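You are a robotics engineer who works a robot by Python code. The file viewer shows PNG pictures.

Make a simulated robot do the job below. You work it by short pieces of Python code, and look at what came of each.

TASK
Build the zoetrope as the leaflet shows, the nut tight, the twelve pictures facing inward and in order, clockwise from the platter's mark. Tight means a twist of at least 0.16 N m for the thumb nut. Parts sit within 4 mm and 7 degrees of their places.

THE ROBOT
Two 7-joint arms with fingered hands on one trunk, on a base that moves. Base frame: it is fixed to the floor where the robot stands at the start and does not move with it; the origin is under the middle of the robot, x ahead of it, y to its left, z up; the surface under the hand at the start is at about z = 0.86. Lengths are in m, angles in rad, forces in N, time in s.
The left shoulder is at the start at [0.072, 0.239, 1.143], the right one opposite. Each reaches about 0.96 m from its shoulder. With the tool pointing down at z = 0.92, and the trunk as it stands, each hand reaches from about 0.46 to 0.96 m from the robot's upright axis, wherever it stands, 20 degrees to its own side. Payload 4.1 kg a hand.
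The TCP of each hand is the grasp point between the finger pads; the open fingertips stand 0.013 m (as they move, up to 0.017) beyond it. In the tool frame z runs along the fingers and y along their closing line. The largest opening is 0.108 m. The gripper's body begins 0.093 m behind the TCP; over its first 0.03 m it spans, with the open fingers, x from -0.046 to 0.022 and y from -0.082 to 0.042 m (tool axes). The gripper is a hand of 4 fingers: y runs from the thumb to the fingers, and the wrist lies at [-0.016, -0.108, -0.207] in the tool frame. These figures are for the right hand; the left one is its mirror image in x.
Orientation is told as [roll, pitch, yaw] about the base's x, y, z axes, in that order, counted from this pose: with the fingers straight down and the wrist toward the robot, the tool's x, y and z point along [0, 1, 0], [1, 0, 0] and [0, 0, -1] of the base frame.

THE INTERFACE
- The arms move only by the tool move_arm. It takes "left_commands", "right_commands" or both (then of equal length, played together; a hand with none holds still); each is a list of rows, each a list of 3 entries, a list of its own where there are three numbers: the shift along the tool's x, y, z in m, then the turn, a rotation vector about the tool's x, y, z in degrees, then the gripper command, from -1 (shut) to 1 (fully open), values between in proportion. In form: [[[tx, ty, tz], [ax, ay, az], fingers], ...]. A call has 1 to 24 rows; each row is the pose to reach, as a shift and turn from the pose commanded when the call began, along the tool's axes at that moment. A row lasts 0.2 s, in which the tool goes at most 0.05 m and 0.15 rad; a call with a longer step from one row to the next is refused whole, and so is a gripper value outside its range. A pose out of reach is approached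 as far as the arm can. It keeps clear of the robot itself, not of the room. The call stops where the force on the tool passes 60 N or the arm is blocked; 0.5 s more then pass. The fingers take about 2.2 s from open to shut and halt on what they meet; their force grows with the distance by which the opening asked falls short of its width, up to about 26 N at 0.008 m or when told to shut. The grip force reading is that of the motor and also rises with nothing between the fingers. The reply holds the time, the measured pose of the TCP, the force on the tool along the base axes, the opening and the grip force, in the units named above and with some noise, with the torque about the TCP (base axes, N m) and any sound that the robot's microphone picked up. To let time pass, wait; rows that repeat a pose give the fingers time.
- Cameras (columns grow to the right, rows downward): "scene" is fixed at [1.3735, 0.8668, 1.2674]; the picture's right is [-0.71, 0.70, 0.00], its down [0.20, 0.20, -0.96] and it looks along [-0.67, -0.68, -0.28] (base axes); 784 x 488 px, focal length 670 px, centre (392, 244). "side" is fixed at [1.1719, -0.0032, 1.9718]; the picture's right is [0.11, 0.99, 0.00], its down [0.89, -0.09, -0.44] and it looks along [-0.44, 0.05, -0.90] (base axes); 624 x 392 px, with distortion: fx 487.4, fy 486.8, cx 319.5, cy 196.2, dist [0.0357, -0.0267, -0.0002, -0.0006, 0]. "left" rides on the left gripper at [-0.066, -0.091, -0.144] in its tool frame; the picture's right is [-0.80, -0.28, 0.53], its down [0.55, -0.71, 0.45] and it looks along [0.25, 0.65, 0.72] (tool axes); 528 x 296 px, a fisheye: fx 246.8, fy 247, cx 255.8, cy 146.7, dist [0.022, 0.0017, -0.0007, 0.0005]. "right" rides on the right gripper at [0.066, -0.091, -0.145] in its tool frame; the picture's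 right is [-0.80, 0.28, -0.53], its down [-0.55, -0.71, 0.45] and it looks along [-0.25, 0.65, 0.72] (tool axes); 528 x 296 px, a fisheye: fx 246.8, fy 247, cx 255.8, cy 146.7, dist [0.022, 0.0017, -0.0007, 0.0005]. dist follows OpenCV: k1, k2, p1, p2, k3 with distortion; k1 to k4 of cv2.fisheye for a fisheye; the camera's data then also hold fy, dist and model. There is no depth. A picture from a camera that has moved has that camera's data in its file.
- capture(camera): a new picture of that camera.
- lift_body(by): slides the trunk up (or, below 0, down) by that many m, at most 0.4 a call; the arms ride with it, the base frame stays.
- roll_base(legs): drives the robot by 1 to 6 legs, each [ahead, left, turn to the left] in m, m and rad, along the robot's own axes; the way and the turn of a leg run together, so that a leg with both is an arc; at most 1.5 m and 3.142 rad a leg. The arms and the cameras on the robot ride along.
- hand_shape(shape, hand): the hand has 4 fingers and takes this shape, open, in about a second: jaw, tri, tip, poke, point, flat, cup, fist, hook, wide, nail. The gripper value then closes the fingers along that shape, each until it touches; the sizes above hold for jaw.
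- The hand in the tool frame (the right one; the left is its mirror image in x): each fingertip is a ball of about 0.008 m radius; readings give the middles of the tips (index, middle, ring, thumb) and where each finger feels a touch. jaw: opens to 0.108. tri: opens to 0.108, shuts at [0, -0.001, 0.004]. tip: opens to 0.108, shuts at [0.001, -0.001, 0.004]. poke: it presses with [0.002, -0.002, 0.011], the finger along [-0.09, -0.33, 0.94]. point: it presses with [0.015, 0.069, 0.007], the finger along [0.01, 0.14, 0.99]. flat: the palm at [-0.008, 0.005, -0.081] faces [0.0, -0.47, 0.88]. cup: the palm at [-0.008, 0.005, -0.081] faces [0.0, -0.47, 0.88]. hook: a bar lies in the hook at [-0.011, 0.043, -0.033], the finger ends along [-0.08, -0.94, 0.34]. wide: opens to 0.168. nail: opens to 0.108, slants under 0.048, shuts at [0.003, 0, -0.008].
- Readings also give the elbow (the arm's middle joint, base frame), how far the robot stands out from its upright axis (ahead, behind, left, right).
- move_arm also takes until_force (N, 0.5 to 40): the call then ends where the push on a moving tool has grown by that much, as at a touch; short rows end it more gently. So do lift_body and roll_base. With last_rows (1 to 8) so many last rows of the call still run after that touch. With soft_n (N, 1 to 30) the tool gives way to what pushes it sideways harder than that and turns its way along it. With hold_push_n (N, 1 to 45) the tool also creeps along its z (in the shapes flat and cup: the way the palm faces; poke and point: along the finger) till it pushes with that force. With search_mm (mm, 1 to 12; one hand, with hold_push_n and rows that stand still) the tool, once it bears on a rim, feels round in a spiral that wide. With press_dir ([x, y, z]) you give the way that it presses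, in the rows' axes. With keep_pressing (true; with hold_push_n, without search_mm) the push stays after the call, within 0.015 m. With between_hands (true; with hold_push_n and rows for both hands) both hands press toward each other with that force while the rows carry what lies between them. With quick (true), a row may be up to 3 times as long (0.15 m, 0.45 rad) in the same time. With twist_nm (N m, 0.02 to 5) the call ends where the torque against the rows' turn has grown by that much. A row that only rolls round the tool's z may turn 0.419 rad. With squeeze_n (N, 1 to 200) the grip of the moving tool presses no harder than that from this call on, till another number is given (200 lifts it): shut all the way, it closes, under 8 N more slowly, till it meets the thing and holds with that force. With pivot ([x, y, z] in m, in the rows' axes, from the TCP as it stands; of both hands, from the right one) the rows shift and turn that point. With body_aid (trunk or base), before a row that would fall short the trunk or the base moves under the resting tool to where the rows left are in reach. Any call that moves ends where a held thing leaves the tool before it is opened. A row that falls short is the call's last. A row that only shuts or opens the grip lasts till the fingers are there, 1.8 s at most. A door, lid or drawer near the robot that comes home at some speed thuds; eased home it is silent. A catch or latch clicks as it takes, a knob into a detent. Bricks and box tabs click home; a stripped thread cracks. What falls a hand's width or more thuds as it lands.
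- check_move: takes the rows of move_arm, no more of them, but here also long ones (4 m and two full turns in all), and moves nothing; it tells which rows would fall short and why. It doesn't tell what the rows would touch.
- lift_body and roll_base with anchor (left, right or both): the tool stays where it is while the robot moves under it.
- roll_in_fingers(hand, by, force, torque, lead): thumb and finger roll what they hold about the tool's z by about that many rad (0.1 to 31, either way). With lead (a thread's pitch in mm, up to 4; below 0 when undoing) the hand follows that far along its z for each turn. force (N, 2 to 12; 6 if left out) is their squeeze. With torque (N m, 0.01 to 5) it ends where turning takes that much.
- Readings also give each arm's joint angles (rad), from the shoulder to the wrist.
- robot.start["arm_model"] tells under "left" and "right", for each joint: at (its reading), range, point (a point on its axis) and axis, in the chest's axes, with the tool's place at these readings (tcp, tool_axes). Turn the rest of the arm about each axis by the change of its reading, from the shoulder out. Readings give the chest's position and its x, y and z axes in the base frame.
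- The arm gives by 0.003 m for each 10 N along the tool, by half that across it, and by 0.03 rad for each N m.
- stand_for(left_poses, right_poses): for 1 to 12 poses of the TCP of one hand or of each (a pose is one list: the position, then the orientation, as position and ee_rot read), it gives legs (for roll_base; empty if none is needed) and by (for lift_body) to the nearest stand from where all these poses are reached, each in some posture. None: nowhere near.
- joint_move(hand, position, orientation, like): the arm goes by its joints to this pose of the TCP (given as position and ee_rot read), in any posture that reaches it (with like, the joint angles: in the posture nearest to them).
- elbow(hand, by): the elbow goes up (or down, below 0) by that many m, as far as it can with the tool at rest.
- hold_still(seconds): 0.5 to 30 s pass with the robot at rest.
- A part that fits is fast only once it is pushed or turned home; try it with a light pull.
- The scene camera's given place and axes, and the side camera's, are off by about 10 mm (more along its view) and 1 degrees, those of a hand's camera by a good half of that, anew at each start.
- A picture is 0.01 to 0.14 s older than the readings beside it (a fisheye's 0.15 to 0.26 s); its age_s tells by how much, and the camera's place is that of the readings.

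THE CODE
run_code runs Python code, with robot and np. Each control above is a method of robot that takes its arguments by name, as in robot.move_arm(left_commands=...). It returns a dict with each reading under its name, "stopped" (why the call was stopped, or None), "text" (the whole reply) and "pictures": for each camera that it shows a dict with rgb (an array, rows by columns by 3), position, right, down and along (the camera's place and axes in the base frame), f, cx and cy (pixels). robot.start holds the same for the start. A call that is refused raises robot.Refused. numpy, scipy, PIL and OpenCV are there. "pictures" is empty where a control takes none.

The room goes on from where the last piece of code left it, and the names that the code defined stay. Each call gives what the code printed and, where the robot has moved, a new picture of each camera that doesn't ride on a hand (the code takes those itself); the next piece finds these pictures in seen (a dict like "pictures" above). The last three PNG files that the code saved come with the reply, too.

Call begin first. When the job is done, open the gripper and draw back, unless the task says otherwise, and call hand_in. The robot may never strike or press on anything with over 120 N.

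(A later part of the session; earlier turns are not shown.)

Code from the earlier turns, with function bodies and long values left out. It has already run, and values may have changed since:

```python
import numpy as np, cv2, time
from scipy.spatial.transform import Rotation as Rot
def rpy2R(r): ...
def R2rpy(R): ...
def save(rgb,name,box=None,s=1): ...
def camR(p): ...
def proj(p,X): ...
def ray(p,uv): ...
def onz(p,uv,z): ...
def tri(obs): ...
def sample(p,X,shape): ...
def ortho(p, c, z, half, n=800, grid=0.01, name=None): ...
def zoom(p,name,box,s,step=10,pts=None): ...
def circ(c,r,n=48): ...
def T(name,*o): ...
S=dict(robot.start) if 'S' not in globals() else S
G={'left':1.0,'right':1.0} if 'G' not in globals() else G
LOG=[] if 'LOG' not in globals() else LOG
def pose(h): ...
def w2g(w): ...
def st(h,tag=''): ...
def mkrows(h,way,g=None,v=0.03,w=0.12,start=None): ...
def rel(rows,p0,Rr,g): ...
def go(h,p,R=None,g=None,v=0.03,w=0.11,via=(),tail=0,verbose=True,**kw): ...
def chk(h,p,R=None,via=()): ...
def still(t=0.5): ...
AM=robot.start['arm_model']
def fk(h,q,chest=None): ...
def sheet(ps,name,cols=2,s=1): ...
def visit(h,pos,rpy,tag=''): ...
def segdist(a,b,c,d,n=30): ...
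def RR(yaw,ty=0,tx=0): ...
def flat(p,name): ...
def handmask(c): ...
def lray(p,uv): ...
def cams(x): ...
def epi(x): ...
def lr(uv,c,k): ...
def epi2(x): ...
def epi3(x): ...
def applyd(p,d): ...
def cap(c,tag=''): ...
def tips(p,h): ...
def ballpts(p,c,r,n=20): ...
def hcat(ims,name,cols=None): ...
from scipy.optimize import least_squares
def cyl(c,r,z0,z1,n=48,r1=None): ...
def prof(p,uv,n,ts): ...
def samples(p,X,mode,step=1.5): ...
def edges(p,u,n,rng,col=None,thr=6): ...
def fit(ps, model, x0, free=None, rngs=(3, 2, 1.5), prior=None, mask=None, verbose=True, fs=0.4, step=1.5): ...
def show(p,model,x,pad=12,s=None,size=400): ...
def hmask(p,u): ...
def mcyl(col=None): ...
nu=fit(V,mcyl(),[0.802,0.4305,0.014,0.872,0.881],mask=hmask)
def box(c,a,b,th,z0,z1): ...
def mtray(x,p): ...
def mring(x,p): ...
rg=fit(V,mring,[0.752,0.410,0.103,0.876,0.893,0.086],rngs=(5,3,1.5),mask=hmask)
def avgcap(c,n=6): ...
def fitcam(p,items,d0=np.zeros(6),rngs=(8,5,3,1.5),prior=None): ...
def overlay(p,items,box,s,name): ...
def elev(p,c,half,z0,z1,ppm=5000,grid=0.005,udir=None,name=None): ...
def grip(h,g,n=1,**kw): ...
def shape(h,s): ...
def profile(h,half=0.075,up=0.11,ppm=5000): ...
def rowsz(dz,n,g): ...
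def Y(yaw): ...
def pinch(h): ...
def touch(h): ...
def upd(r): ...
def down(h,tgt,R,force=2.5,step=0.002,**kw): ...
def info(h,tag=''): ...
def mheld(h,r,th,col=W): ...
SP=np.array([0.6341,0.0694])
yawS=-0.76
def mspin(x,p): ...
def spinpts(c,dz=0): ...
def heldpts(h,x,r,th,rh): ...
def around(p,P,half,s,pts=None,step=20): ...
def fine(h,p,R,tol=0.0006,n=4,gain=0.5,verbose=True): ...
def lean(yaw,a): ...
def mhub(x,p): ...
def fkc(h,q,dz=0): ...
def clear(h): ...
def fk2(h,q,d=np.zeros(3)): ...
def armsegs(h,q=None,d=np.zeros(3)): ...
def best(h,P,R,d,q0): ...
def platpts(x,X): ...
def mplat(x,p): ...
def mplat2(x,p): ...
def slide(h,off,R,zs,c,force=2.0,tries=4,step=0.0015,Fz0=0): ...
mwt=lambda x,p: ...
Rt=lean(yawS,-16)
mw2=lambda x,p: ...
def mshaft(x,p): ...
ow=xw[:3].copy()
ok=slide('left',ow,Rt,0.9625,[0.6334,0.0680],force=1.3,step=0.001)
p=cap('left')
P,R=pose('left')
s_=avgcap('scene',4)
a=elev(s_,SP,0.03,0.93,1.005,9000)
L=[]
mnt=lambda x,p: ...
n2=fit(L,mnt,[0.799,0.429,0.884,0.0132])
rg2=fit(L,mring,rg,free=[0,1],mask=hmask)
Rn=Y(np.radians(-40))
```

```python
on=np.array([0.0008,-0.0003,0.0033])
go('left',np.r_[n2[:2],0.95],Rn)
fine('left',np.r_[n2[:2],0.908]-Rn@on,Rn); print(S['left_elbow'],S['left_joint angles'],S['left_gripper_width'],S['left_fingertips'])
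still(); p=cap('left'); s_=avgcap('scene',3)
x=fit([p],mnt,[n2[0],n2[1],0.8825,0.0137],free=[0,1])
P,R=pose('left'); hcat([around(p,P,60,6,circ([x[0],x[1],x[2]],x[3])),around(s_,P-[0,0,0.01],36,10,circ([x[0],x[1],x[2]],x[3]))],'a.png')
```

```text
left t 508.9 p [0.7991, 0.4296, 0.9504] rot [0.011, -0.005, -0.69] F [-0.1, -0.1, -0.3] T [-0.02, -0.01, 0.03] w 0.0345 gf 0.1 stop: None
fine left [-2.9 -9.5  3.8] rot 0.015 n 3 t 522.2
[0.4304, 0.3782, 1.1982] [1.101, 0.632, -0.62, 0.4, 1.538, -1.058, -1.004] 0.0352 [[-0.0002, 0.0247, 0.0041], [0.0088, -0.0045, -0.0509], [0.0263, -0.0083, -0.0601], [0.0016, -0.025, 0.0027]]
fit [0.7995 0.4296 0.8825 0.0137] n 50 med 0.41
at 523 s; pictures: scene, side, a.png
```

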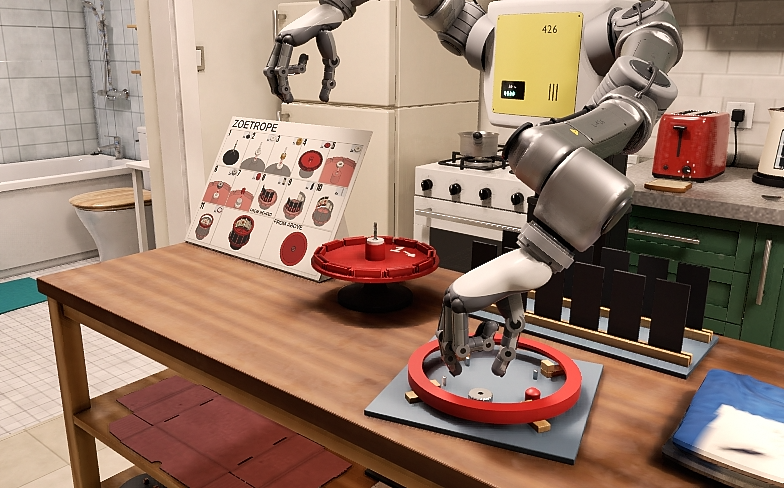

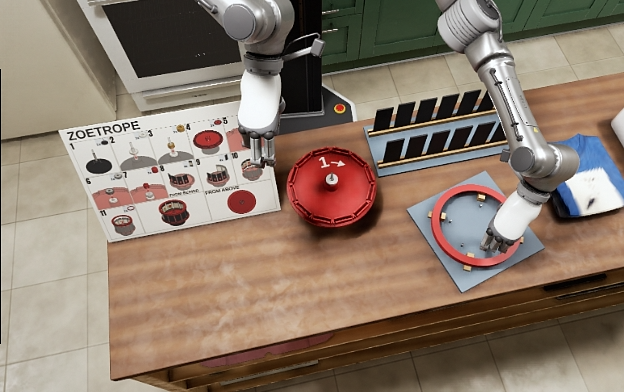

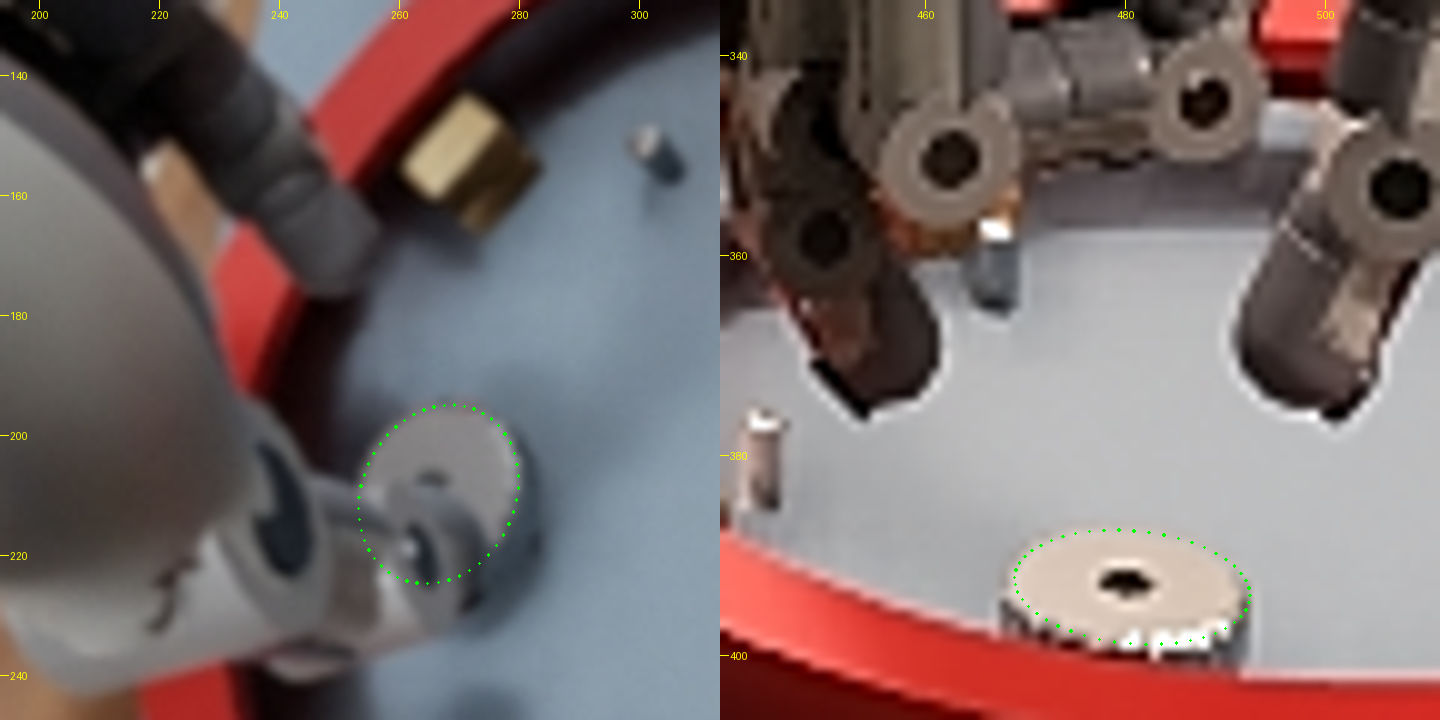

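```python
for l in LOG[-7:]: print(l['time'],l['left_position'],l['left_joint angles'],l['chest position'])
print(LOG[-2]['text'].split('chest axes')[1][80:])
P,R=pose('left')
r=upd(robot.move_arm(left_commands=rel(mkrows('left',[(P+[-0.02,0,0.05],R)],v=0.012),P,R,G['left']))); st('left'); print(P+[-0.02,0,0.05])
r=upd(robot.lift_body(by=-0.09,anchor='both')); st('left'); st('right'); print(S['chest position'],S['left_joint angles'],S['left_elbow'],clear('right'))
```

```text
508.9 [0.7991, 0.4296, 0.9504] [1.129, 0.764, -0.922, 0.59, 1.766, -1.004, -0.859] [-0.0182, 0.0009, 1.2899]
513.2 [0.8121, 0.3584, 0.9433] [1.136, 0.667, -0.838, 0.543, 1.77, -1.018, -0.944] [-0.0207, -0.0002, 1.2899]
516.0 [0.8014, 0.3893, 0.9246] [1.114, 0.681, -0.86, 0.524, 1.758, -1.005, -0.946] [-0.0178, -0.003, 1.2913]
518.9 [0.7996, 0.4107, 0.92] [1.114, 0.691, -0.864, 0.49, 1.745, -1.002, -0.937] [-0.0189, -0.0028, 1.2894]
520.8 [0.7992, 0.4145, 0.9155] [1.11, 0.627, -0.627, 0.387, 1.564, -1.058, -1.014] [-0.0197, 0.0006, 1.2918]
522.2 [0.7976, 0.4192, 0.9151] [1.101, 0.632, -0.62, 0.4, 1.538, -1.058, -1.004] [-0.0197, 0.0001, 1.291]
522.8 [0.7956, 0.4191, 0.9146] [1.087, 0.642, -0.621, 0.436, 1.531, -1.056, -0.979] [-0.0197, 0.0003, 1.2909]

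stops so far: 1
 left t 524.9 p [0.7971, 0.4268, 0.9433] rot [-0.013, -0.006, -0.716] F [0.4, -0.3, 0.0] T [0.01, -0.01, 0.0] w 0.0352 gf 0.0 stop: None
[0.7756 0.4191 0.9646]
 left t 525.9 p [0.799, 0.4285, 0.9427] rot [-0.01, -0.01, -0.716] F [0.3, 0.6, -0.2] T [0.0, 0.01, -0.05] w 0.0352 gf 0.0 stop: None
 right t 525.9 p [0.6783, -0.0532, 1.1985] rot [0.005, -0.009, -0.304] F [-0.6, -0.3, -0.3] T [0.01, 0.01, -0.02] w 0.05 gf 0.0 stop: None
[-0.0189, 0.0003, 1.2737] [1.211, 0.639, -0.665, 0.274, 1.604, -1.136, -1.059] [0.4465, 0.3667, 1.2167] [0.41  0.424 0.341 0.294 0.26 ]
at 526 s; pictures: scene, side
```

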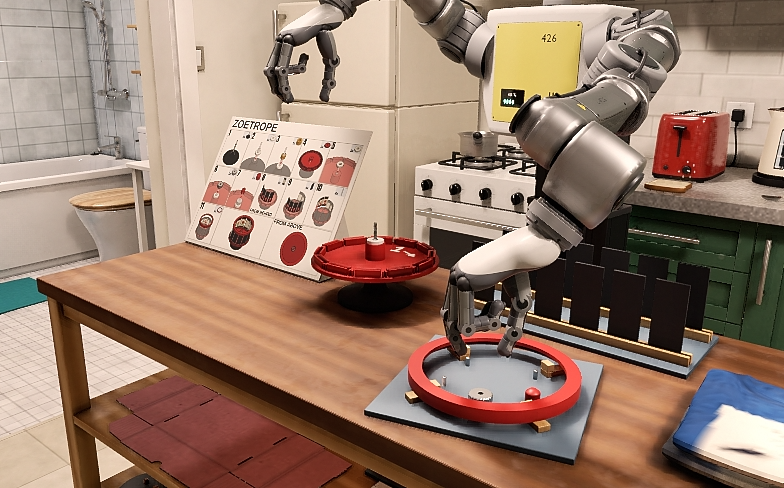

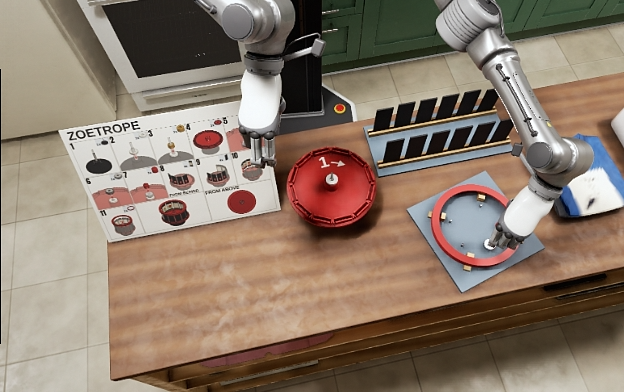

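```python
P,R=pose('left')
r=upd(robot.move_arm(left_commands=rel(mkrows('left',[(P+[-0.07,-0.01,0.05],R)],v=0.01),P,R,G['left']))); st('left'); print(P+[-0.07,-0.01,0.05],S['left_joint angles'])
r=upd(robot.lift_body(by=-0.08,anchor='both')); st('left'); st('right'); print(S['chest position'],S['left_joint angles'],S['left_elbow'],clear('right'))
def ikq(h,P,R,dz=0,q0=None):
    q0=np.array(S[h+'_joint angles']) if q0 is None else np.array(q0)
    def res(q):
        pts,axs,t,Rt=fk2(h,q,np.array([0,0,dz])); return np.r_[(t-P)*100,20*Rot.from_matrix(Rt.T@R).as_rotvec(),0.05*(q-q0)]
    s=least_squares(res,np.clip(q0,np.array(AM[h]['range'])[:,0]+.01,np.array(AM[h]['range'])[:,1]-.01),bounds=np.array(AM[h]['range']).T)
    return np.round(s.x,2),round(float(np.abs(s.fun[:6]).max()),3)
for yaw in (-40,-30,83,90):
    print(yaw,ikq('left',np.r_[n2[:2],0.883],Y(np.radians(yaw))))
```

```text
left t 530.6 p [0.7296, 0.4181, 0.9945] rot [-0.028, -0.006, -0.719] F [0.2, 0.0, 0.4] T [-0.03, -0.01, 0.02] w 0.0352 gf 0.0 stop: None
[0.729  0.4185 0.9927] [1.34, 0.194, 1.497, 0.913, -0.508, -1.667, -1.443]
 left t 532.6 p [0.7298, 0.4183, 0.9946] rot [-0.028, -0.006, -0.719] F [-0.7, 0.6, 0.6] T [-0.02, -0.01, -0.01] w 0.0352 gf 0.1 stop: None
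 right t 532.6 p [0.6775, -0.054, 1.1967] rot [0.005, -0.009, -0.304] F [0.6, 0.6, -0.8] T [-0.01, -0.01, 0.04] w 0.05 gf 0.0 stop: None
[-0.0181, 0.0005, 1.1963] [1.442, 0.215, 1.475, 0.949, -0.564, -1.766, -1.403] [0.4747, 0.2435, 1.1671] [0.37  0.382 0.334 0.292 0.258]
-40 (array([ 1.24,  0.5 ,  0.67,  0.26,  0.29, -1.27, -1.15]), 0.005)
-30 (array([ 1.31,  0.34,  1.43,  0.47, -0.47, -1.26, -1.16]), 0.0)
83 (array([ 1.27,  0.23,  0.81,  0.17, -1.15, -1.31,  1.49]), 0.002)
90 (array([ 1.37,  0.24,  2.51,  0.12, -2.86, -1.26,  1.66]), 0.369)
at 533 s; pictures: scene, side
```

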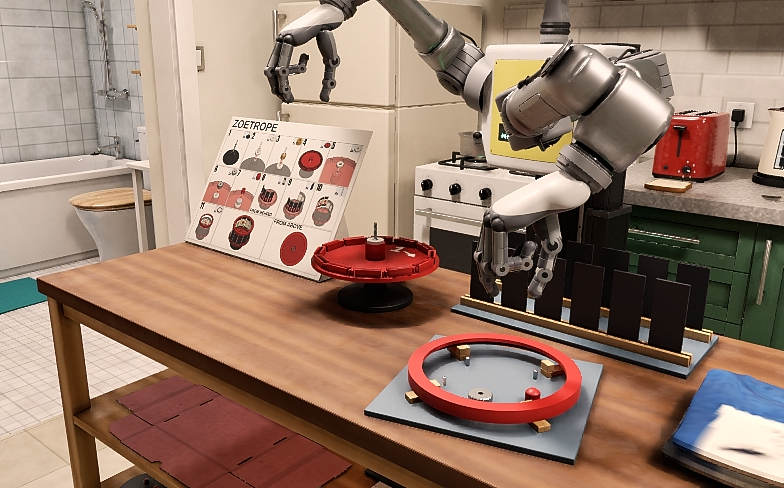

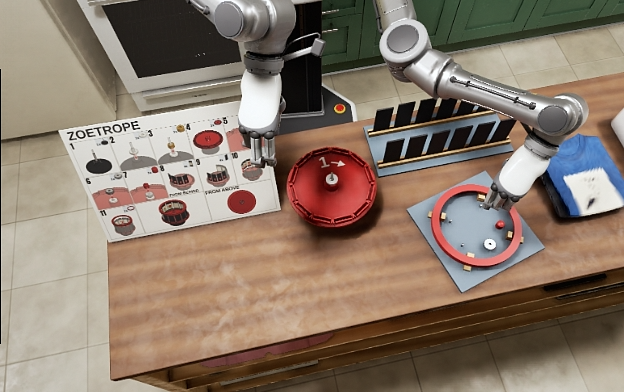

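```python
def fine(h,p,R,tol=0.0006,n=4,gain=0.5,verbose=True):
    p=np.array(p,float); p1,R1=pose(h)
    q,e=ikq(h,p,R)
    if e>0.05 or q[3]<0.6: raise RuntimeError('near reach limit %s %s'%(q,e))
    if np.linalg.norm(p1-p)>0.004 or Rot.from_matrix(R1.T@R).magnitude()>0.02:
        d=p-p1; L=np.linalg.norm(d)
        via=[(p-d/L*0.004,R)] if L>0.01 else []
        rows=mkrows(h,via,v=0.012,w=0.08) if via else []
        last=rows[-1] if rows else (p1,R1)
        rows+=mkrows(h,[(p,R)],v=0.001,w=0.05,start=last)
        if len(rows)>24: go(h,via[0][0] if via else p,R,v=0.02,verbose=False); return fine(h,p,R,tol,n,gain,verbose)
        r=upd(robot.move_arm(**{h+'_commands':rel(rows,p1,R1,G[h])}))
    for i in range(n):
        p1,R1=pose(h); e=np.linalg.norm(p1-p); rv=Rot.from_matrix(R1.T@R).as_rotvec()
        if e>0.006 or S['stopped']: raise RuntimeError('fine: off by %.4f %s'%(e,S['stopped']))
        if e<tol and np.linalg.norm(rv)<0.008: break
        rr=[(p1+(p-p1)*gain*s,R1@Rot.from_rotvec(rv*gain*s).as_matrix()) for s in (0.5,1)]
        upd(robot.move_arm(**{h+'_commands':rel(rr,p1,R1,G[h])}))
    p1,R1=pose(h)
    if verbose: print('fine',h,np.round((p1-p)*1000,1),'rot %.3f'%Rot.from_matrix(R1.T@R).magnitude(),'n',i,'t',S['time'])
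r=upd(robot.lift_body(by=0.09)); st('left'); st('right')
go('left',[0.68,0.42,1.2],Y(-0.6))
r=upd(robot.joint_move(hand='left',position=[0.68,0.40,1.2],orientation=[0,0,-0.3],like=[1.3,1.2,-1.2,1.7,1.3,-1.1,0.5])); st('left'); print(S['left_elbow'],S['left_joint angles'])
r=upd(robot.roll_base(legs=[[0,0.15,0]])); print(r['stopped'],S['robot x, y, heading'],S['chest position'],S['chest axes']); st('left'); st('right')
```

```text
left t 534.2 p [0.7313, 0.4199, 1.0838] rot [-0.03, -0.006, -0.719] F [0.2, 0.6, -0.4] T [0.0, 0.01, 0.02] w 0.0352 gf 0.1 stop: None
 right t 534.2 p [0.6789, -0.053, 1.2862] rot [0.005, -0.007, -0.304] F [0.7, -0.3, 0.1] T [0.03, -0.01, 0.02] w 0.05 gf 0.0 stop: None
 left t 536.3 p [0.6788, 0.418, 1.2017] rot [0.006, 0.005, -0.604] F [-0.3, -0.5, 1.2] T [0.0, -0.01, -0.02] w 0.0352 gf 0.0 stop: None
 left t 541.8 p [0.6805, 0.3991, 1.1993] rot [0.0, 0.002, -0.301] F [-0.2, 0.1, -0.4] T [-0.02, 0.05, 0.0] w 0.0352 gf 0.0 stop: None
[0.2825, 0.5638, 1.3472] [1.258, 1.403, -1.045, 1.74, 1.504, -1.068, 0.379]
None [0.0009, 0.1466, -0.003] [-0.0204, 0.152, 1.2824] [[0.9999, -0.002, 0.0157], [0.0021, 1.0, -0.0017], [-0.0157, 0.0017, 0.9999]]
 left t 543.9 p [0.6812, 0.5505, 1.1999] rot [0.0, 0.002, -0.301] F [-1.0, -0.5, 0.3] T [0.01, 0.01, 0.01] w 0.0352 gf 0.0 stop: None
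 right t 543.9 p [0.6792, 0.0959, 1.288] rot [0.005, -0.009, -0.304] F [-0.4, -0.6, -0.3] T [0.0, 0.0, -0.01] w 0.05 gf 0.1 stop: None
at 544 s; pictures: scene, side
```

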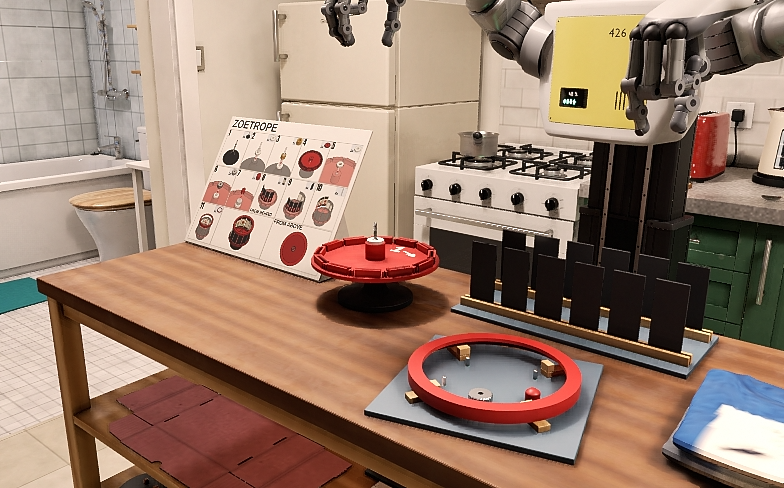

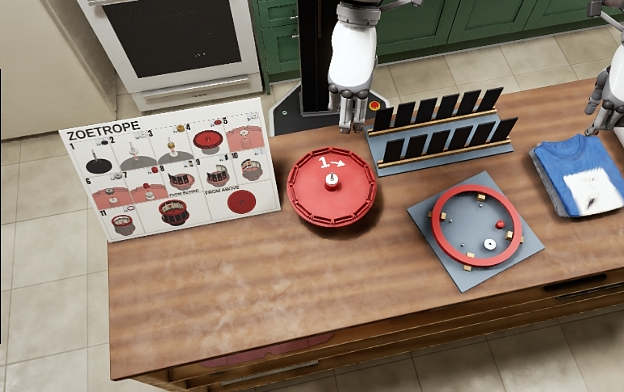

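```python
Rn=Y(np.radians(-40)); print(ikq('left',np.r_[n2[:2],0.883],Rn))
go('left',[0.77,0.46,1.0],Rn); print(S['left_joint angles'])
still(); p=cap('left'); rg3=fit([p],mring,rg2,free=[0,1],mask=hmask)
fine('left',np.r_[n2[:2],0.908]-Rn@on,Rn); print(S['left_elbow'],S['left_joint angles'],S['left_gripper_width'],S['left_fingertips'])
still(); p=cap('left'); s_=avgcap('scene',3)
x=fit([p],mnt,[n2[0],n2[1],0.8825,0.0137],free=[0,1])
P,R=pose('left'); hcat([around(p,P,60,6,circ([x[0],x[1],x[2]],x[3])),around(s_,P-[0,0,0.01],36,10,circ([x[0],x[1],x[2]],x[3]))],'a.png')
```

```text
(array([ 1.06,  0.68, -1.08,  0.92,  1.57, -0.77, -0.43]), 0.0)
 left t 546.5 p [0.7685, 0.459, 1.0006] rot [0.005, 0.005, -0.694] F [0.2, -0.3, 1.4] T [-0.04, 0.01, 0.09] w 0.0352 gf 0.1 stop: None
[1.134, 0.974, -1.131, 1.312, 1.58, -0.85, -0.194]
fit [0.7484 0.4084 0.1061 0.8767 0.8911 0.0878] n 501 med 0.28
fine left [-0.6 -0.   0.4] rot 0.005 n 3 t 552.8
[0.4148, 0.5658, 1.1837] [1.089, 0.749, -1.124, 1.018, 1.574, -0.78, -0.344] 0.0352 [[-0.0002, 0.0247, 0.0041], [0.0088, -0.0045, -0.0509], [0.0263, -0.0083, -0.0601], [0.0016, -0.025, 0.0027]]
fit [0.7999 0.4292 0.8825 0.0137] n 47 med 0.33
at 553 s; pictures: scene, side, a.png
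```

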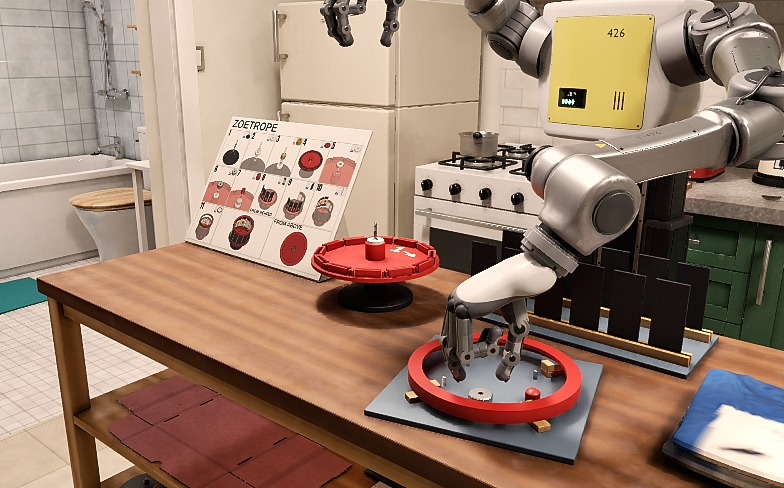

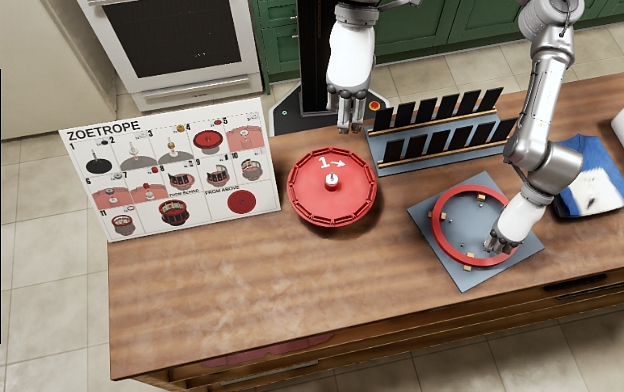

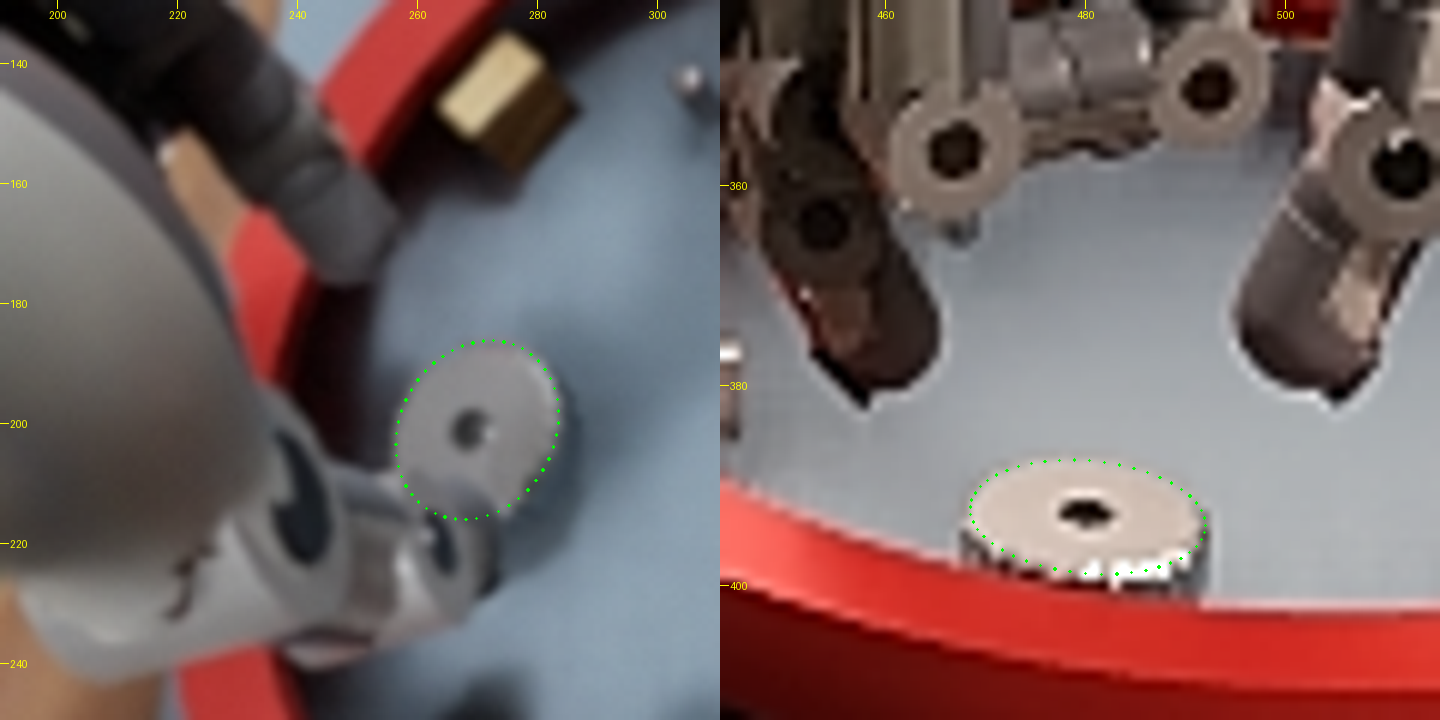

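```python
c=np.array([0.8002,0.4294])
r=down('left',np.r_[c,0.8782]-Rn@on,Rn,2.0,0.0015)
fine('left',np.r_[c,0.8782]-Rn@on,Rn,n=2)
P,R=pose('left'); print('centre at',P+R@on,c)
grip('left',-1,3,squeeze_n=8); still(0.5); info('left','shut')
P,R=pose('left')
r=upd(robot.move_arm(left_commands=[[list(R.T@np.array([0,0,0.002*(i+1)])),[0,0,0],-1.0] for i in range(10)]))
for i in range(2): still(1.0); info('left')
p=cap('left'); s_=avgcap('scene',3); P,R=pose('left')
hcat([around(p,P,45,8),around(s_,P-[0,0,0.01],30,12)],'a.png')
```

```text
down left t 557.8 p [0.7997, 0.4299, 0.8823] rot [-0.002, -0.003, -0.706] F [0.9, 0.4, -0.2] T [0.02, -0.01, -0.02] w 0.0352 gf 0.0 stop: None
   touch None tips [[-0.0002, 0.0247, 0.0041], [0.0088, -0.0045, -0.0509], [0.0263, -0.0083, -0.0601], [0.0016, -0.025, 0.0027]]
fine left [-0.4 -0.6  0.8] rot 0.004 n 1 t 559.1
centre at [0.7998 0.4288 0.879 ] [0.8002 0.4294]
shut left t 561.1 p [0.7995, 0.4283, 0.8822] rot [-0.002, 0.0, -0.704] F [0.4, 1.5, 2.1] T [-0.06, 0.0, 0.04] w 0.0261 gf 3.6 stop: None
   touch [[-0.001, 0.0158, 0.0076], None, None, [0.0015, -0.0147, 0.0028]] tips [[-0.0006, 0.0187, 0.0042], [0.0016, -0.0212, 0.0032]]
 left t 564.3 p [0.7998, 0.4283, 0.901] rot [-0.002, 0.002, -0.704] F [-0.8, -0.6, 0.2] T [0.01, 0.01, 0.0] w 0.0261 gf 3.3 stop: None
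   touch [[0.0011, 0.014, 0.0043], None, None, [0.0022, -0.014, 0.0032]] tips [[-0.0006, 0.0187, 0.0042], [0.0016, -0.0212, 0.0032]]
 left t 565.3 p [0.7998, 0.4283, 0.901] rot [-0.002, 0.002, -0.704] F [-1.1, -0.5, -0.6] T [-0.03, 0.03, 0.0] w 0.0261 gf 3.7 stop: None
   touch [[0.001, 0.0134, 0.0034], None, None, [0.0029, -0.0139, 0.0024]] tips [[-0.0006, 0.0187, 0.0042], [0.0016, -0.0203, 0.0027]]
at 565 s; pictures: scene, side, a.png
```

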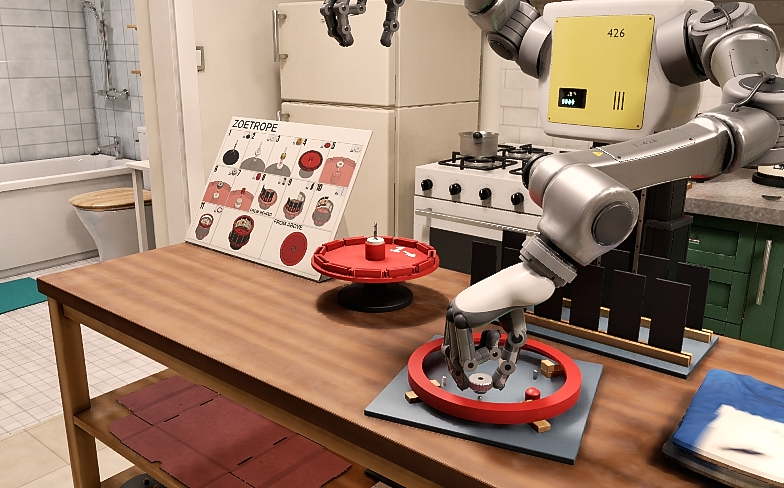

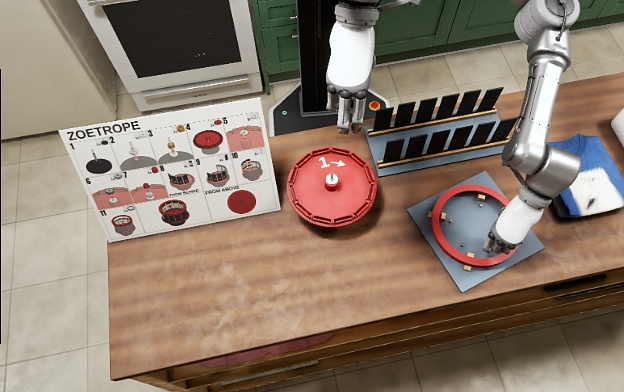

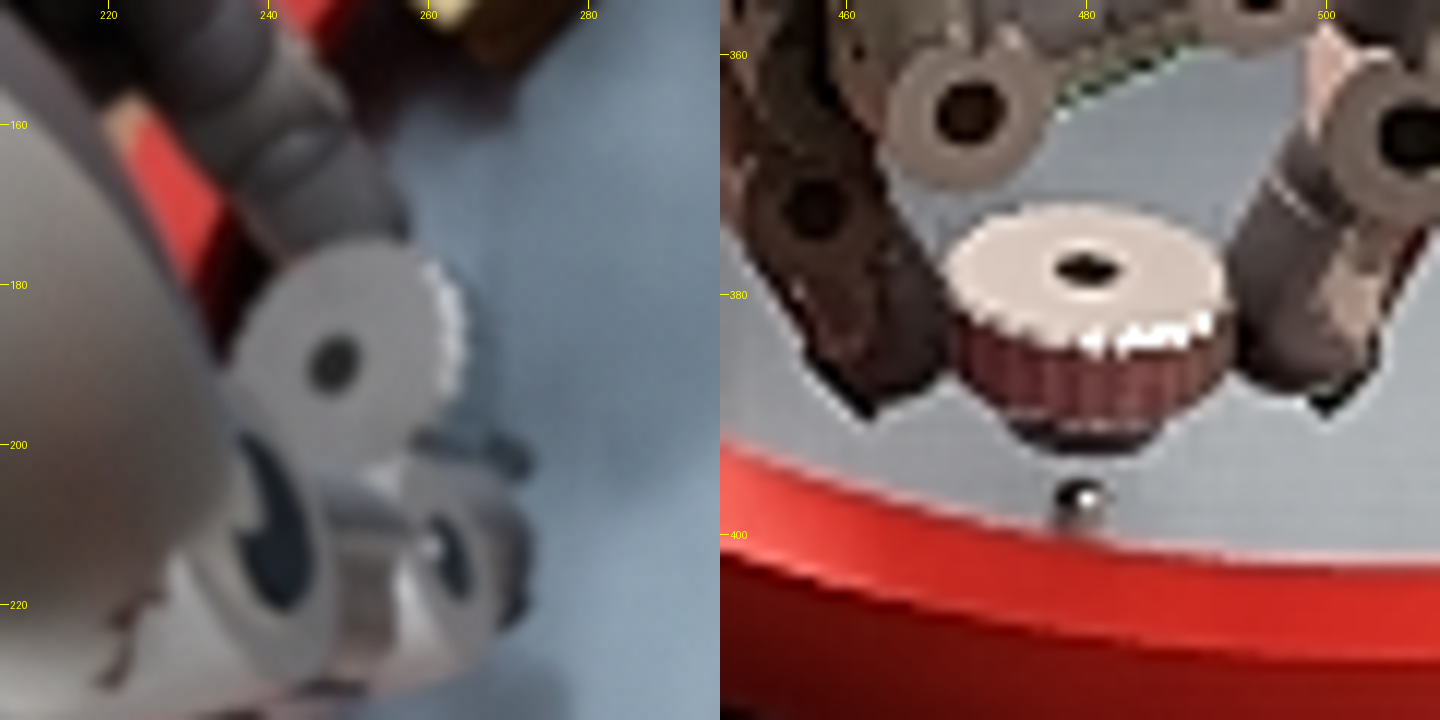

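```python
grip('left',-1,4,squeeze_n=7); info('left')
P,R=pose('left'); Rs=Y(yawS); on=np.array([0.0012,0.0,0.007])
go('left',np.r_[SP,1.05]-Rs@on,Rs,via=[(np.r_[P[:2],1.0],R),([0.75,0.36,1.05],R)],v=0.025); info('left'); print(S['left_joint angles'],S['left_elbow'])
fine('left',np.r_[SP,1.008]-Rs@on,Rs)
def nutpts(x):
    Rr=Rot.from_rotvec([x[3],x[4],0]).as_matrix()
    f=lambda X: X@Rr.T+x[:3]
    return f(cyl([0,0],0.0139,-0.0075,0.002)),f(circ([0,0,-0.008],0.003,16)),f(cyl([0,0],0.008,0.002,0.008)),f(circ([0,0,-0.008],0.0133))
def mnut(x,p):
    s=p['S']; P=np.array(s['left_position']); R=rpy2R(s['left_ee_rot']); a,b,c,d=[X@R.T+P for X in nutpts(x)]
    if p['cam']=='left': return [(a,'hull',[-.5,.5,.5]),(b,'loop',[-.33]*3)]
    return [(np.r_[a,c],'hull',None)]
still(); p=cap('left'); s_=avgcap('scene',4)
xn=fit([p,s_],mnut,[*on,0,0],rngs=(2,1.5),prior=[.002,.002,.002,.05,.05])
P,R=pose('left'); print('nut',P+R@xn[:3])
pts=np.concatenate([X@R.T+P for X in nutpts(xn)]+[spinpts(SP)[:24]])
hcat([around(p,P-[0,0,0.01],45,8,pts),around(s_,P-[0,0,0.015],30,12,pts)],'a.png')
```

```text
left t 566.6 p [0.7998, 0.4283, 0.901] rot [-0.002, 0.002, -0.704] F [0.4, 0.2, -0.2] T [-0.02, 0.0, -0.01] w 0.025 gf 3.2 stop: None
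   touch [[0.0011, 0.0143, 0.0037], None, None, [0.0021, -0.0139, 0.0032]] tips [[-0.0006, 0.02, 0.0041], [0.0007, -0.0216, 0.0028]]
 left t 571.9 p [0.6334, 0.0675, 1.0577] rot [-0.006, 0.0, -0.763] F [0.1, -0.6, -0.2] T [-0.01, -0.02, 0.02] w 0.0258 gf 3.1 stop: None
 left t 571.9 p [0.6334, 0.0675, 1.0577] rot [-0.006, 0.0, -0.763] F [0.1, -0.6, -0.2] T [-0.01, -0.02, 0.02] w 0.0258 gf 3.1 stop: None
   touch [[0.0007, 0.0142, 0.004], None, None, [0.003, -0.0136, 0.0029]] tips [[-0.0006, 0.02, 0.0041], [0.0013, -0.0198, 0.0027]]
[1.307, 0.552, -1.246, 1.773, 0.967, -1.089, 0.81] [0.4608, 0.4725, 1.231]
fine left [-1.4  0.4 -0.2] rot 0.003 n 3 t 576.4
fit [ 0.0031  0.0008  0.0058 -0.0032  0.0086] n 62 med 0.32
nut [0.6347 0.0707 1.0091]
at 577 s; pictures: scene, side, a.png
```

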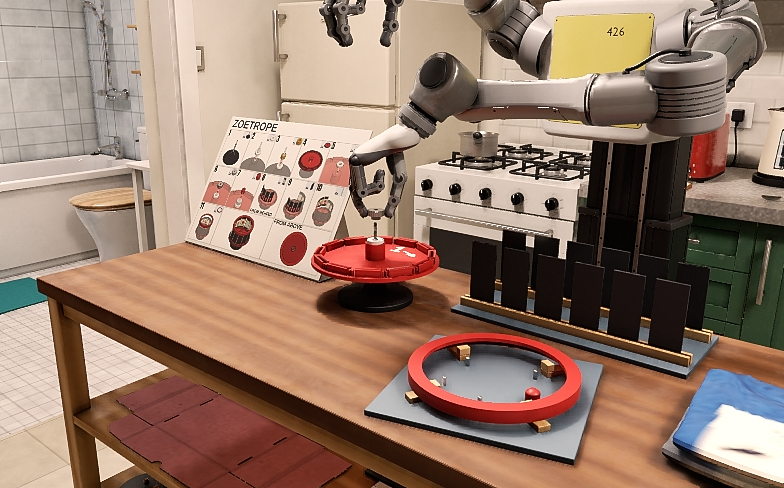

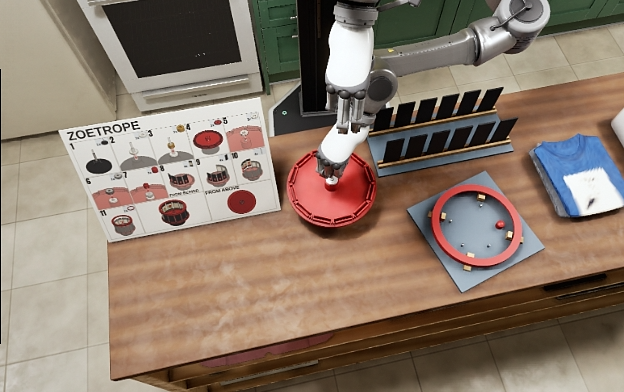

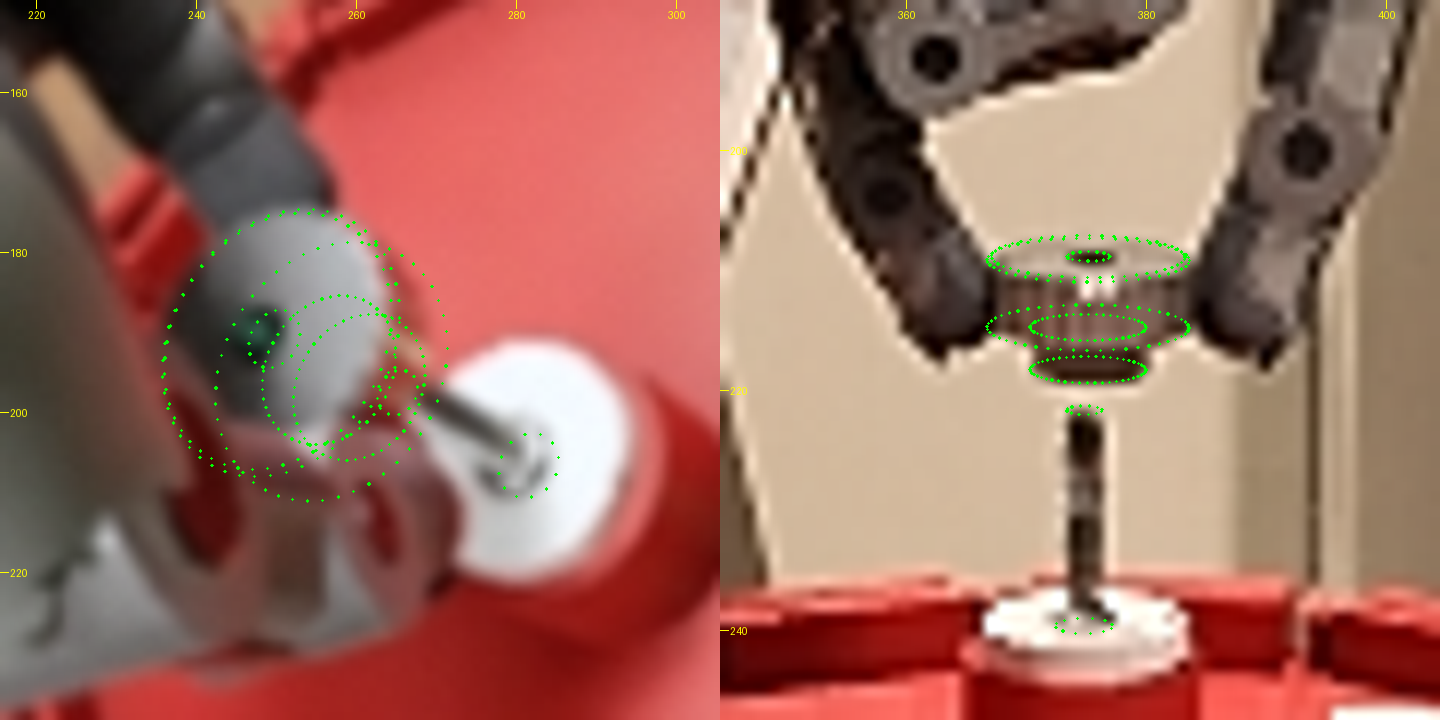

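```python
def nutoff(p,s_,verbose=True):
    P,R=pose('left'); ztop=(P+R@xn[:3])[2]+0.008
    c0=(P+R@xn[:3])[:2]
    a=fit([p],lambda x,p:[(circ([x[0],x[1],ztop],0.003,16),'loop',[-.33]*3)],c0,rngs=(2,1.5),verbose=False,step=0.8); n1=fit.n
    a2=fit([p],lambda x,p:[(circ([x[0],x[1],ztop],0.0135),'loop',[-.5,.5,.5])],c0,rngs=(2,1.5),verbose=False); n2_=fit.n
    w=fit([p],lambda x,p:[(cyl(x[:2],0.0141,0.9598,0.9648),'hull',[-.2,.5,.5])],SP,rngs=(3,1.5),verbose=False)
    s=fit([p],lambda x,p:[(circ([x[0],x[1],0.9648],0.0046,24),'loop',[-.33]*3)],w,rngs=(2,1.5),verbose=False,step=0.8)
    if verbose: print('hole',a,n1,'top',a2,n2_,'washer',w,'shoulder',s,fit.n,'ztop',ztop)
    return a,a2,w,s
a,a2,w,s=nutoff(p,s_)
print(onz(p,(247.6,190),1.017),onz(p,(280,206.6),0.9648))
def cenx(p,v0,v1,u0,u1):
    g=p['rgb'][v0:v1+1,u0:u1+1].astype(float).mean(2).mean(0); bg=np.linspace(g[0],g[-1],len(g)); w=np.clip(bg-g,0,None)
    return (w*np.arange(u0,u1+1)).sum()/w.sum()
print(cenx(s_,218,219,367,383),cenx(s_,223,230,370,380))
```

```text
hole [0.6365 0.0708] 21 top [0.6355 0.0705] 46 washer [0.637 0.069] shoulder [0.6355 0.0699] 31 ztop 1.0171196180782411
[[0.6371 0.0706 1.017 ]] [[0.6353 0.0698 0.9648]]
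375.4692938349043 375.0010928230519
at 577 s; pictures: none, as the robot has not moved
```

```python
def relmove(h,d,n=4,**kw):
    P,R=pose(h); r=upd(robot.move_arm(**{h+'_commands':[[list(R.T@np.array(d)*(i+1)/n),[0,0,0],float(G[h])] for i in range(n)]},**kw)); 
    print('rel',np.round((pose(h)[0]-P)*1000,1),r['stopped']); return r
relmove('left',[-0.0005,-0.0012,-0.003],5)
still(); p=cap('left'); s_=avgcap('scene',3); a,a2,w,s=nutoff(p,s_); print(cenx(s_,219,220,367,383),cenx(s_,224,230,370,380))
d=s-(a+a2)/2; print(d)
if np.linalg.norm(d)<0.002:
    relmove('left',[d[0]*0.5,d[1]*0.5,-0.002],4,until_force=1.3)
    relmove('left',[0,0,-0.012],15,until_force=1.3)
still(0.6); print(S['left_mean force']); info('left'); p=cap('left'); s_=avgcap('scene',3); P,R=pose('left')
hcat([around(p,P-[0,0,0.01],45,8),around(s_,P-[0,0,0.015],30,12)],'a.png')
```

```text
rel [-1.  -2.5 -3.7] None
hole [0.6356 0.0697] 22 top [0.6344 0.0695] 46 washer [0.6365 0.0691] shoulder [0.6351 0.0691] 32 ztop 1.0143196180782412
375.1323318219225 375.01329190183264
[ 0.0001 -0.0005]
rel [-0.5 -0.2 -3.9] None
rel [-0.1  0.3 -9.3] None
[-0.06, -0.76, -0.26]
 left t 583.8 p [0.6312, 0.0681, 0.9989] rot [0.003, 0.002, -0.758] F [0.0, -1.3, 0.5] T [0.02, -0.01, -0.02] w 0.0257 gf 3.1 stop: None
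   touch [[0.0011, 0.014, 0.0038], None, None, [0.0021, -0.013, 0.0031]] tips [[-0.0006, 0.02, 0.0041], [0.0013, -0.0198, 0.0027]]
at 584 s; pictures: scene, side, a.png
```

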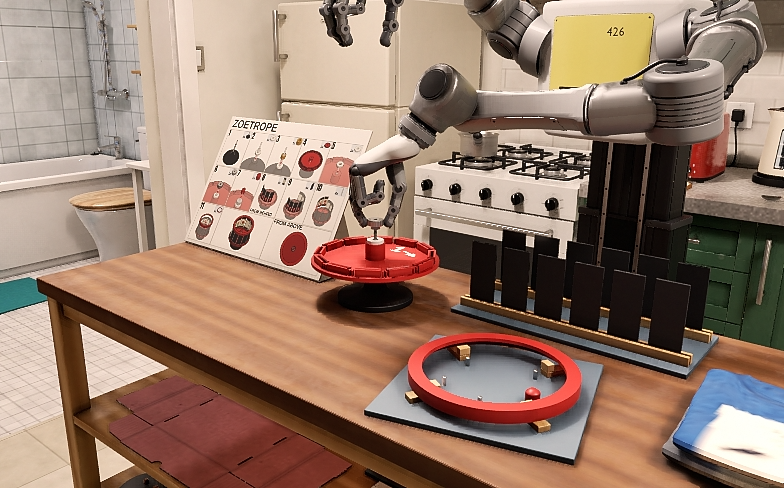

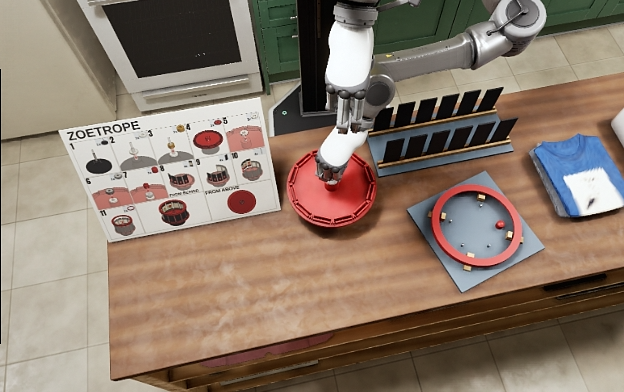

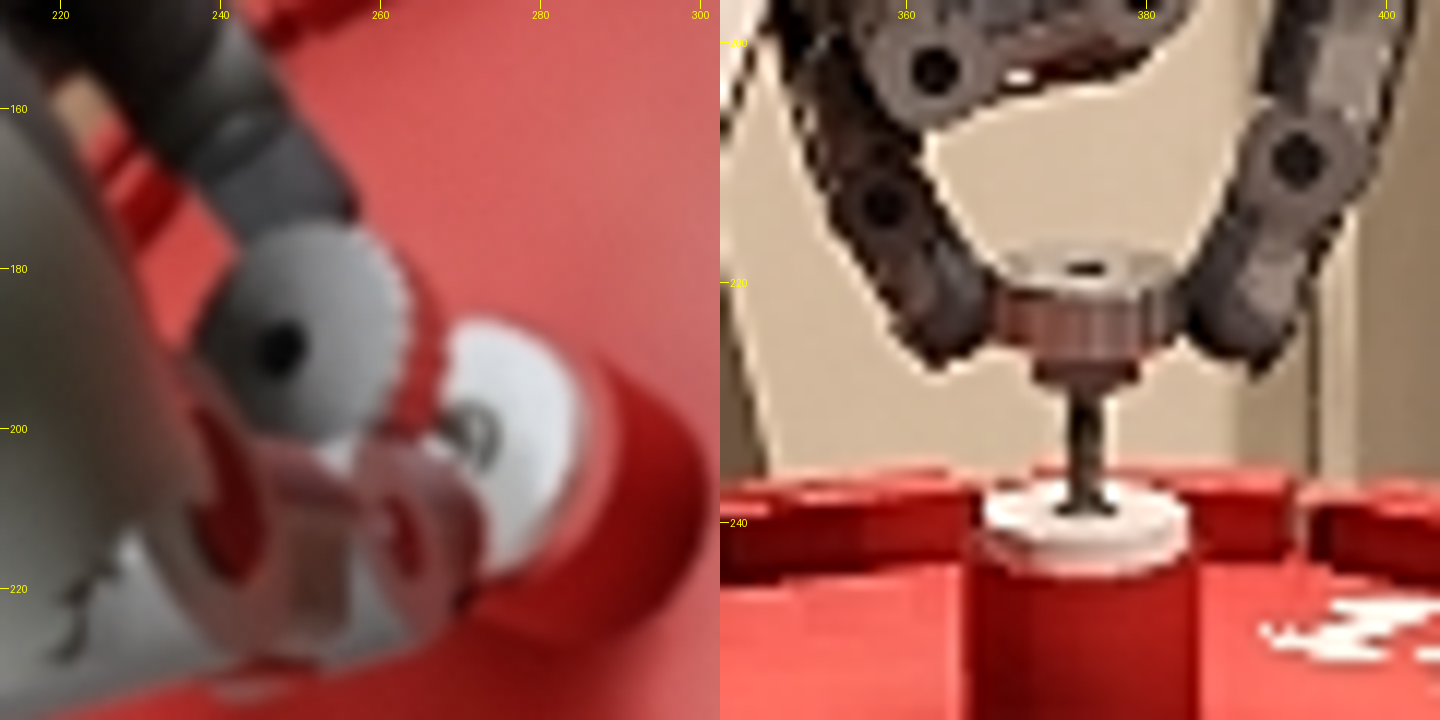

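```python
r=relmove('left',[0,-0.0003,-0.020],22,until_force=1.6)
still(0.6); print(S['left_mean force']); info('left'); p=cap('left'); s_=avgcap('scene',3); P,R=pose('left')
hcat([around(p,P-[0,0,0.01],45,8),elev(s_,SP,0.035,0.95,1.02,10000)],'a.png')
```

```text
rel [ -0.3  -0.7 -14.8] stopped in row 15 (left hand): the force on the tool changed by as much as was asked; the commanded pose now lies on the row's line, as far along as the tool got
[-1.11, -1.68, -1.33]
 left t 588.0 p [0.6311, 0.0675, 0.9839] rot [0.003, 0.0, -0.758] F [-1.6, -2.0, -2.3] T [-0.04, -0.02, -0.04] w 0.0258 gf 7.1 stop: None
   touch [[0.0003, 0.0131, 0.0037], None, None, [0.0021, -0.013, 0.0035]] tips [[-0.0006, 0.02, 0.0041], [0.0013, -0.019, 0.0033]]
at 588 s; pictures: scene, side, a.png
```

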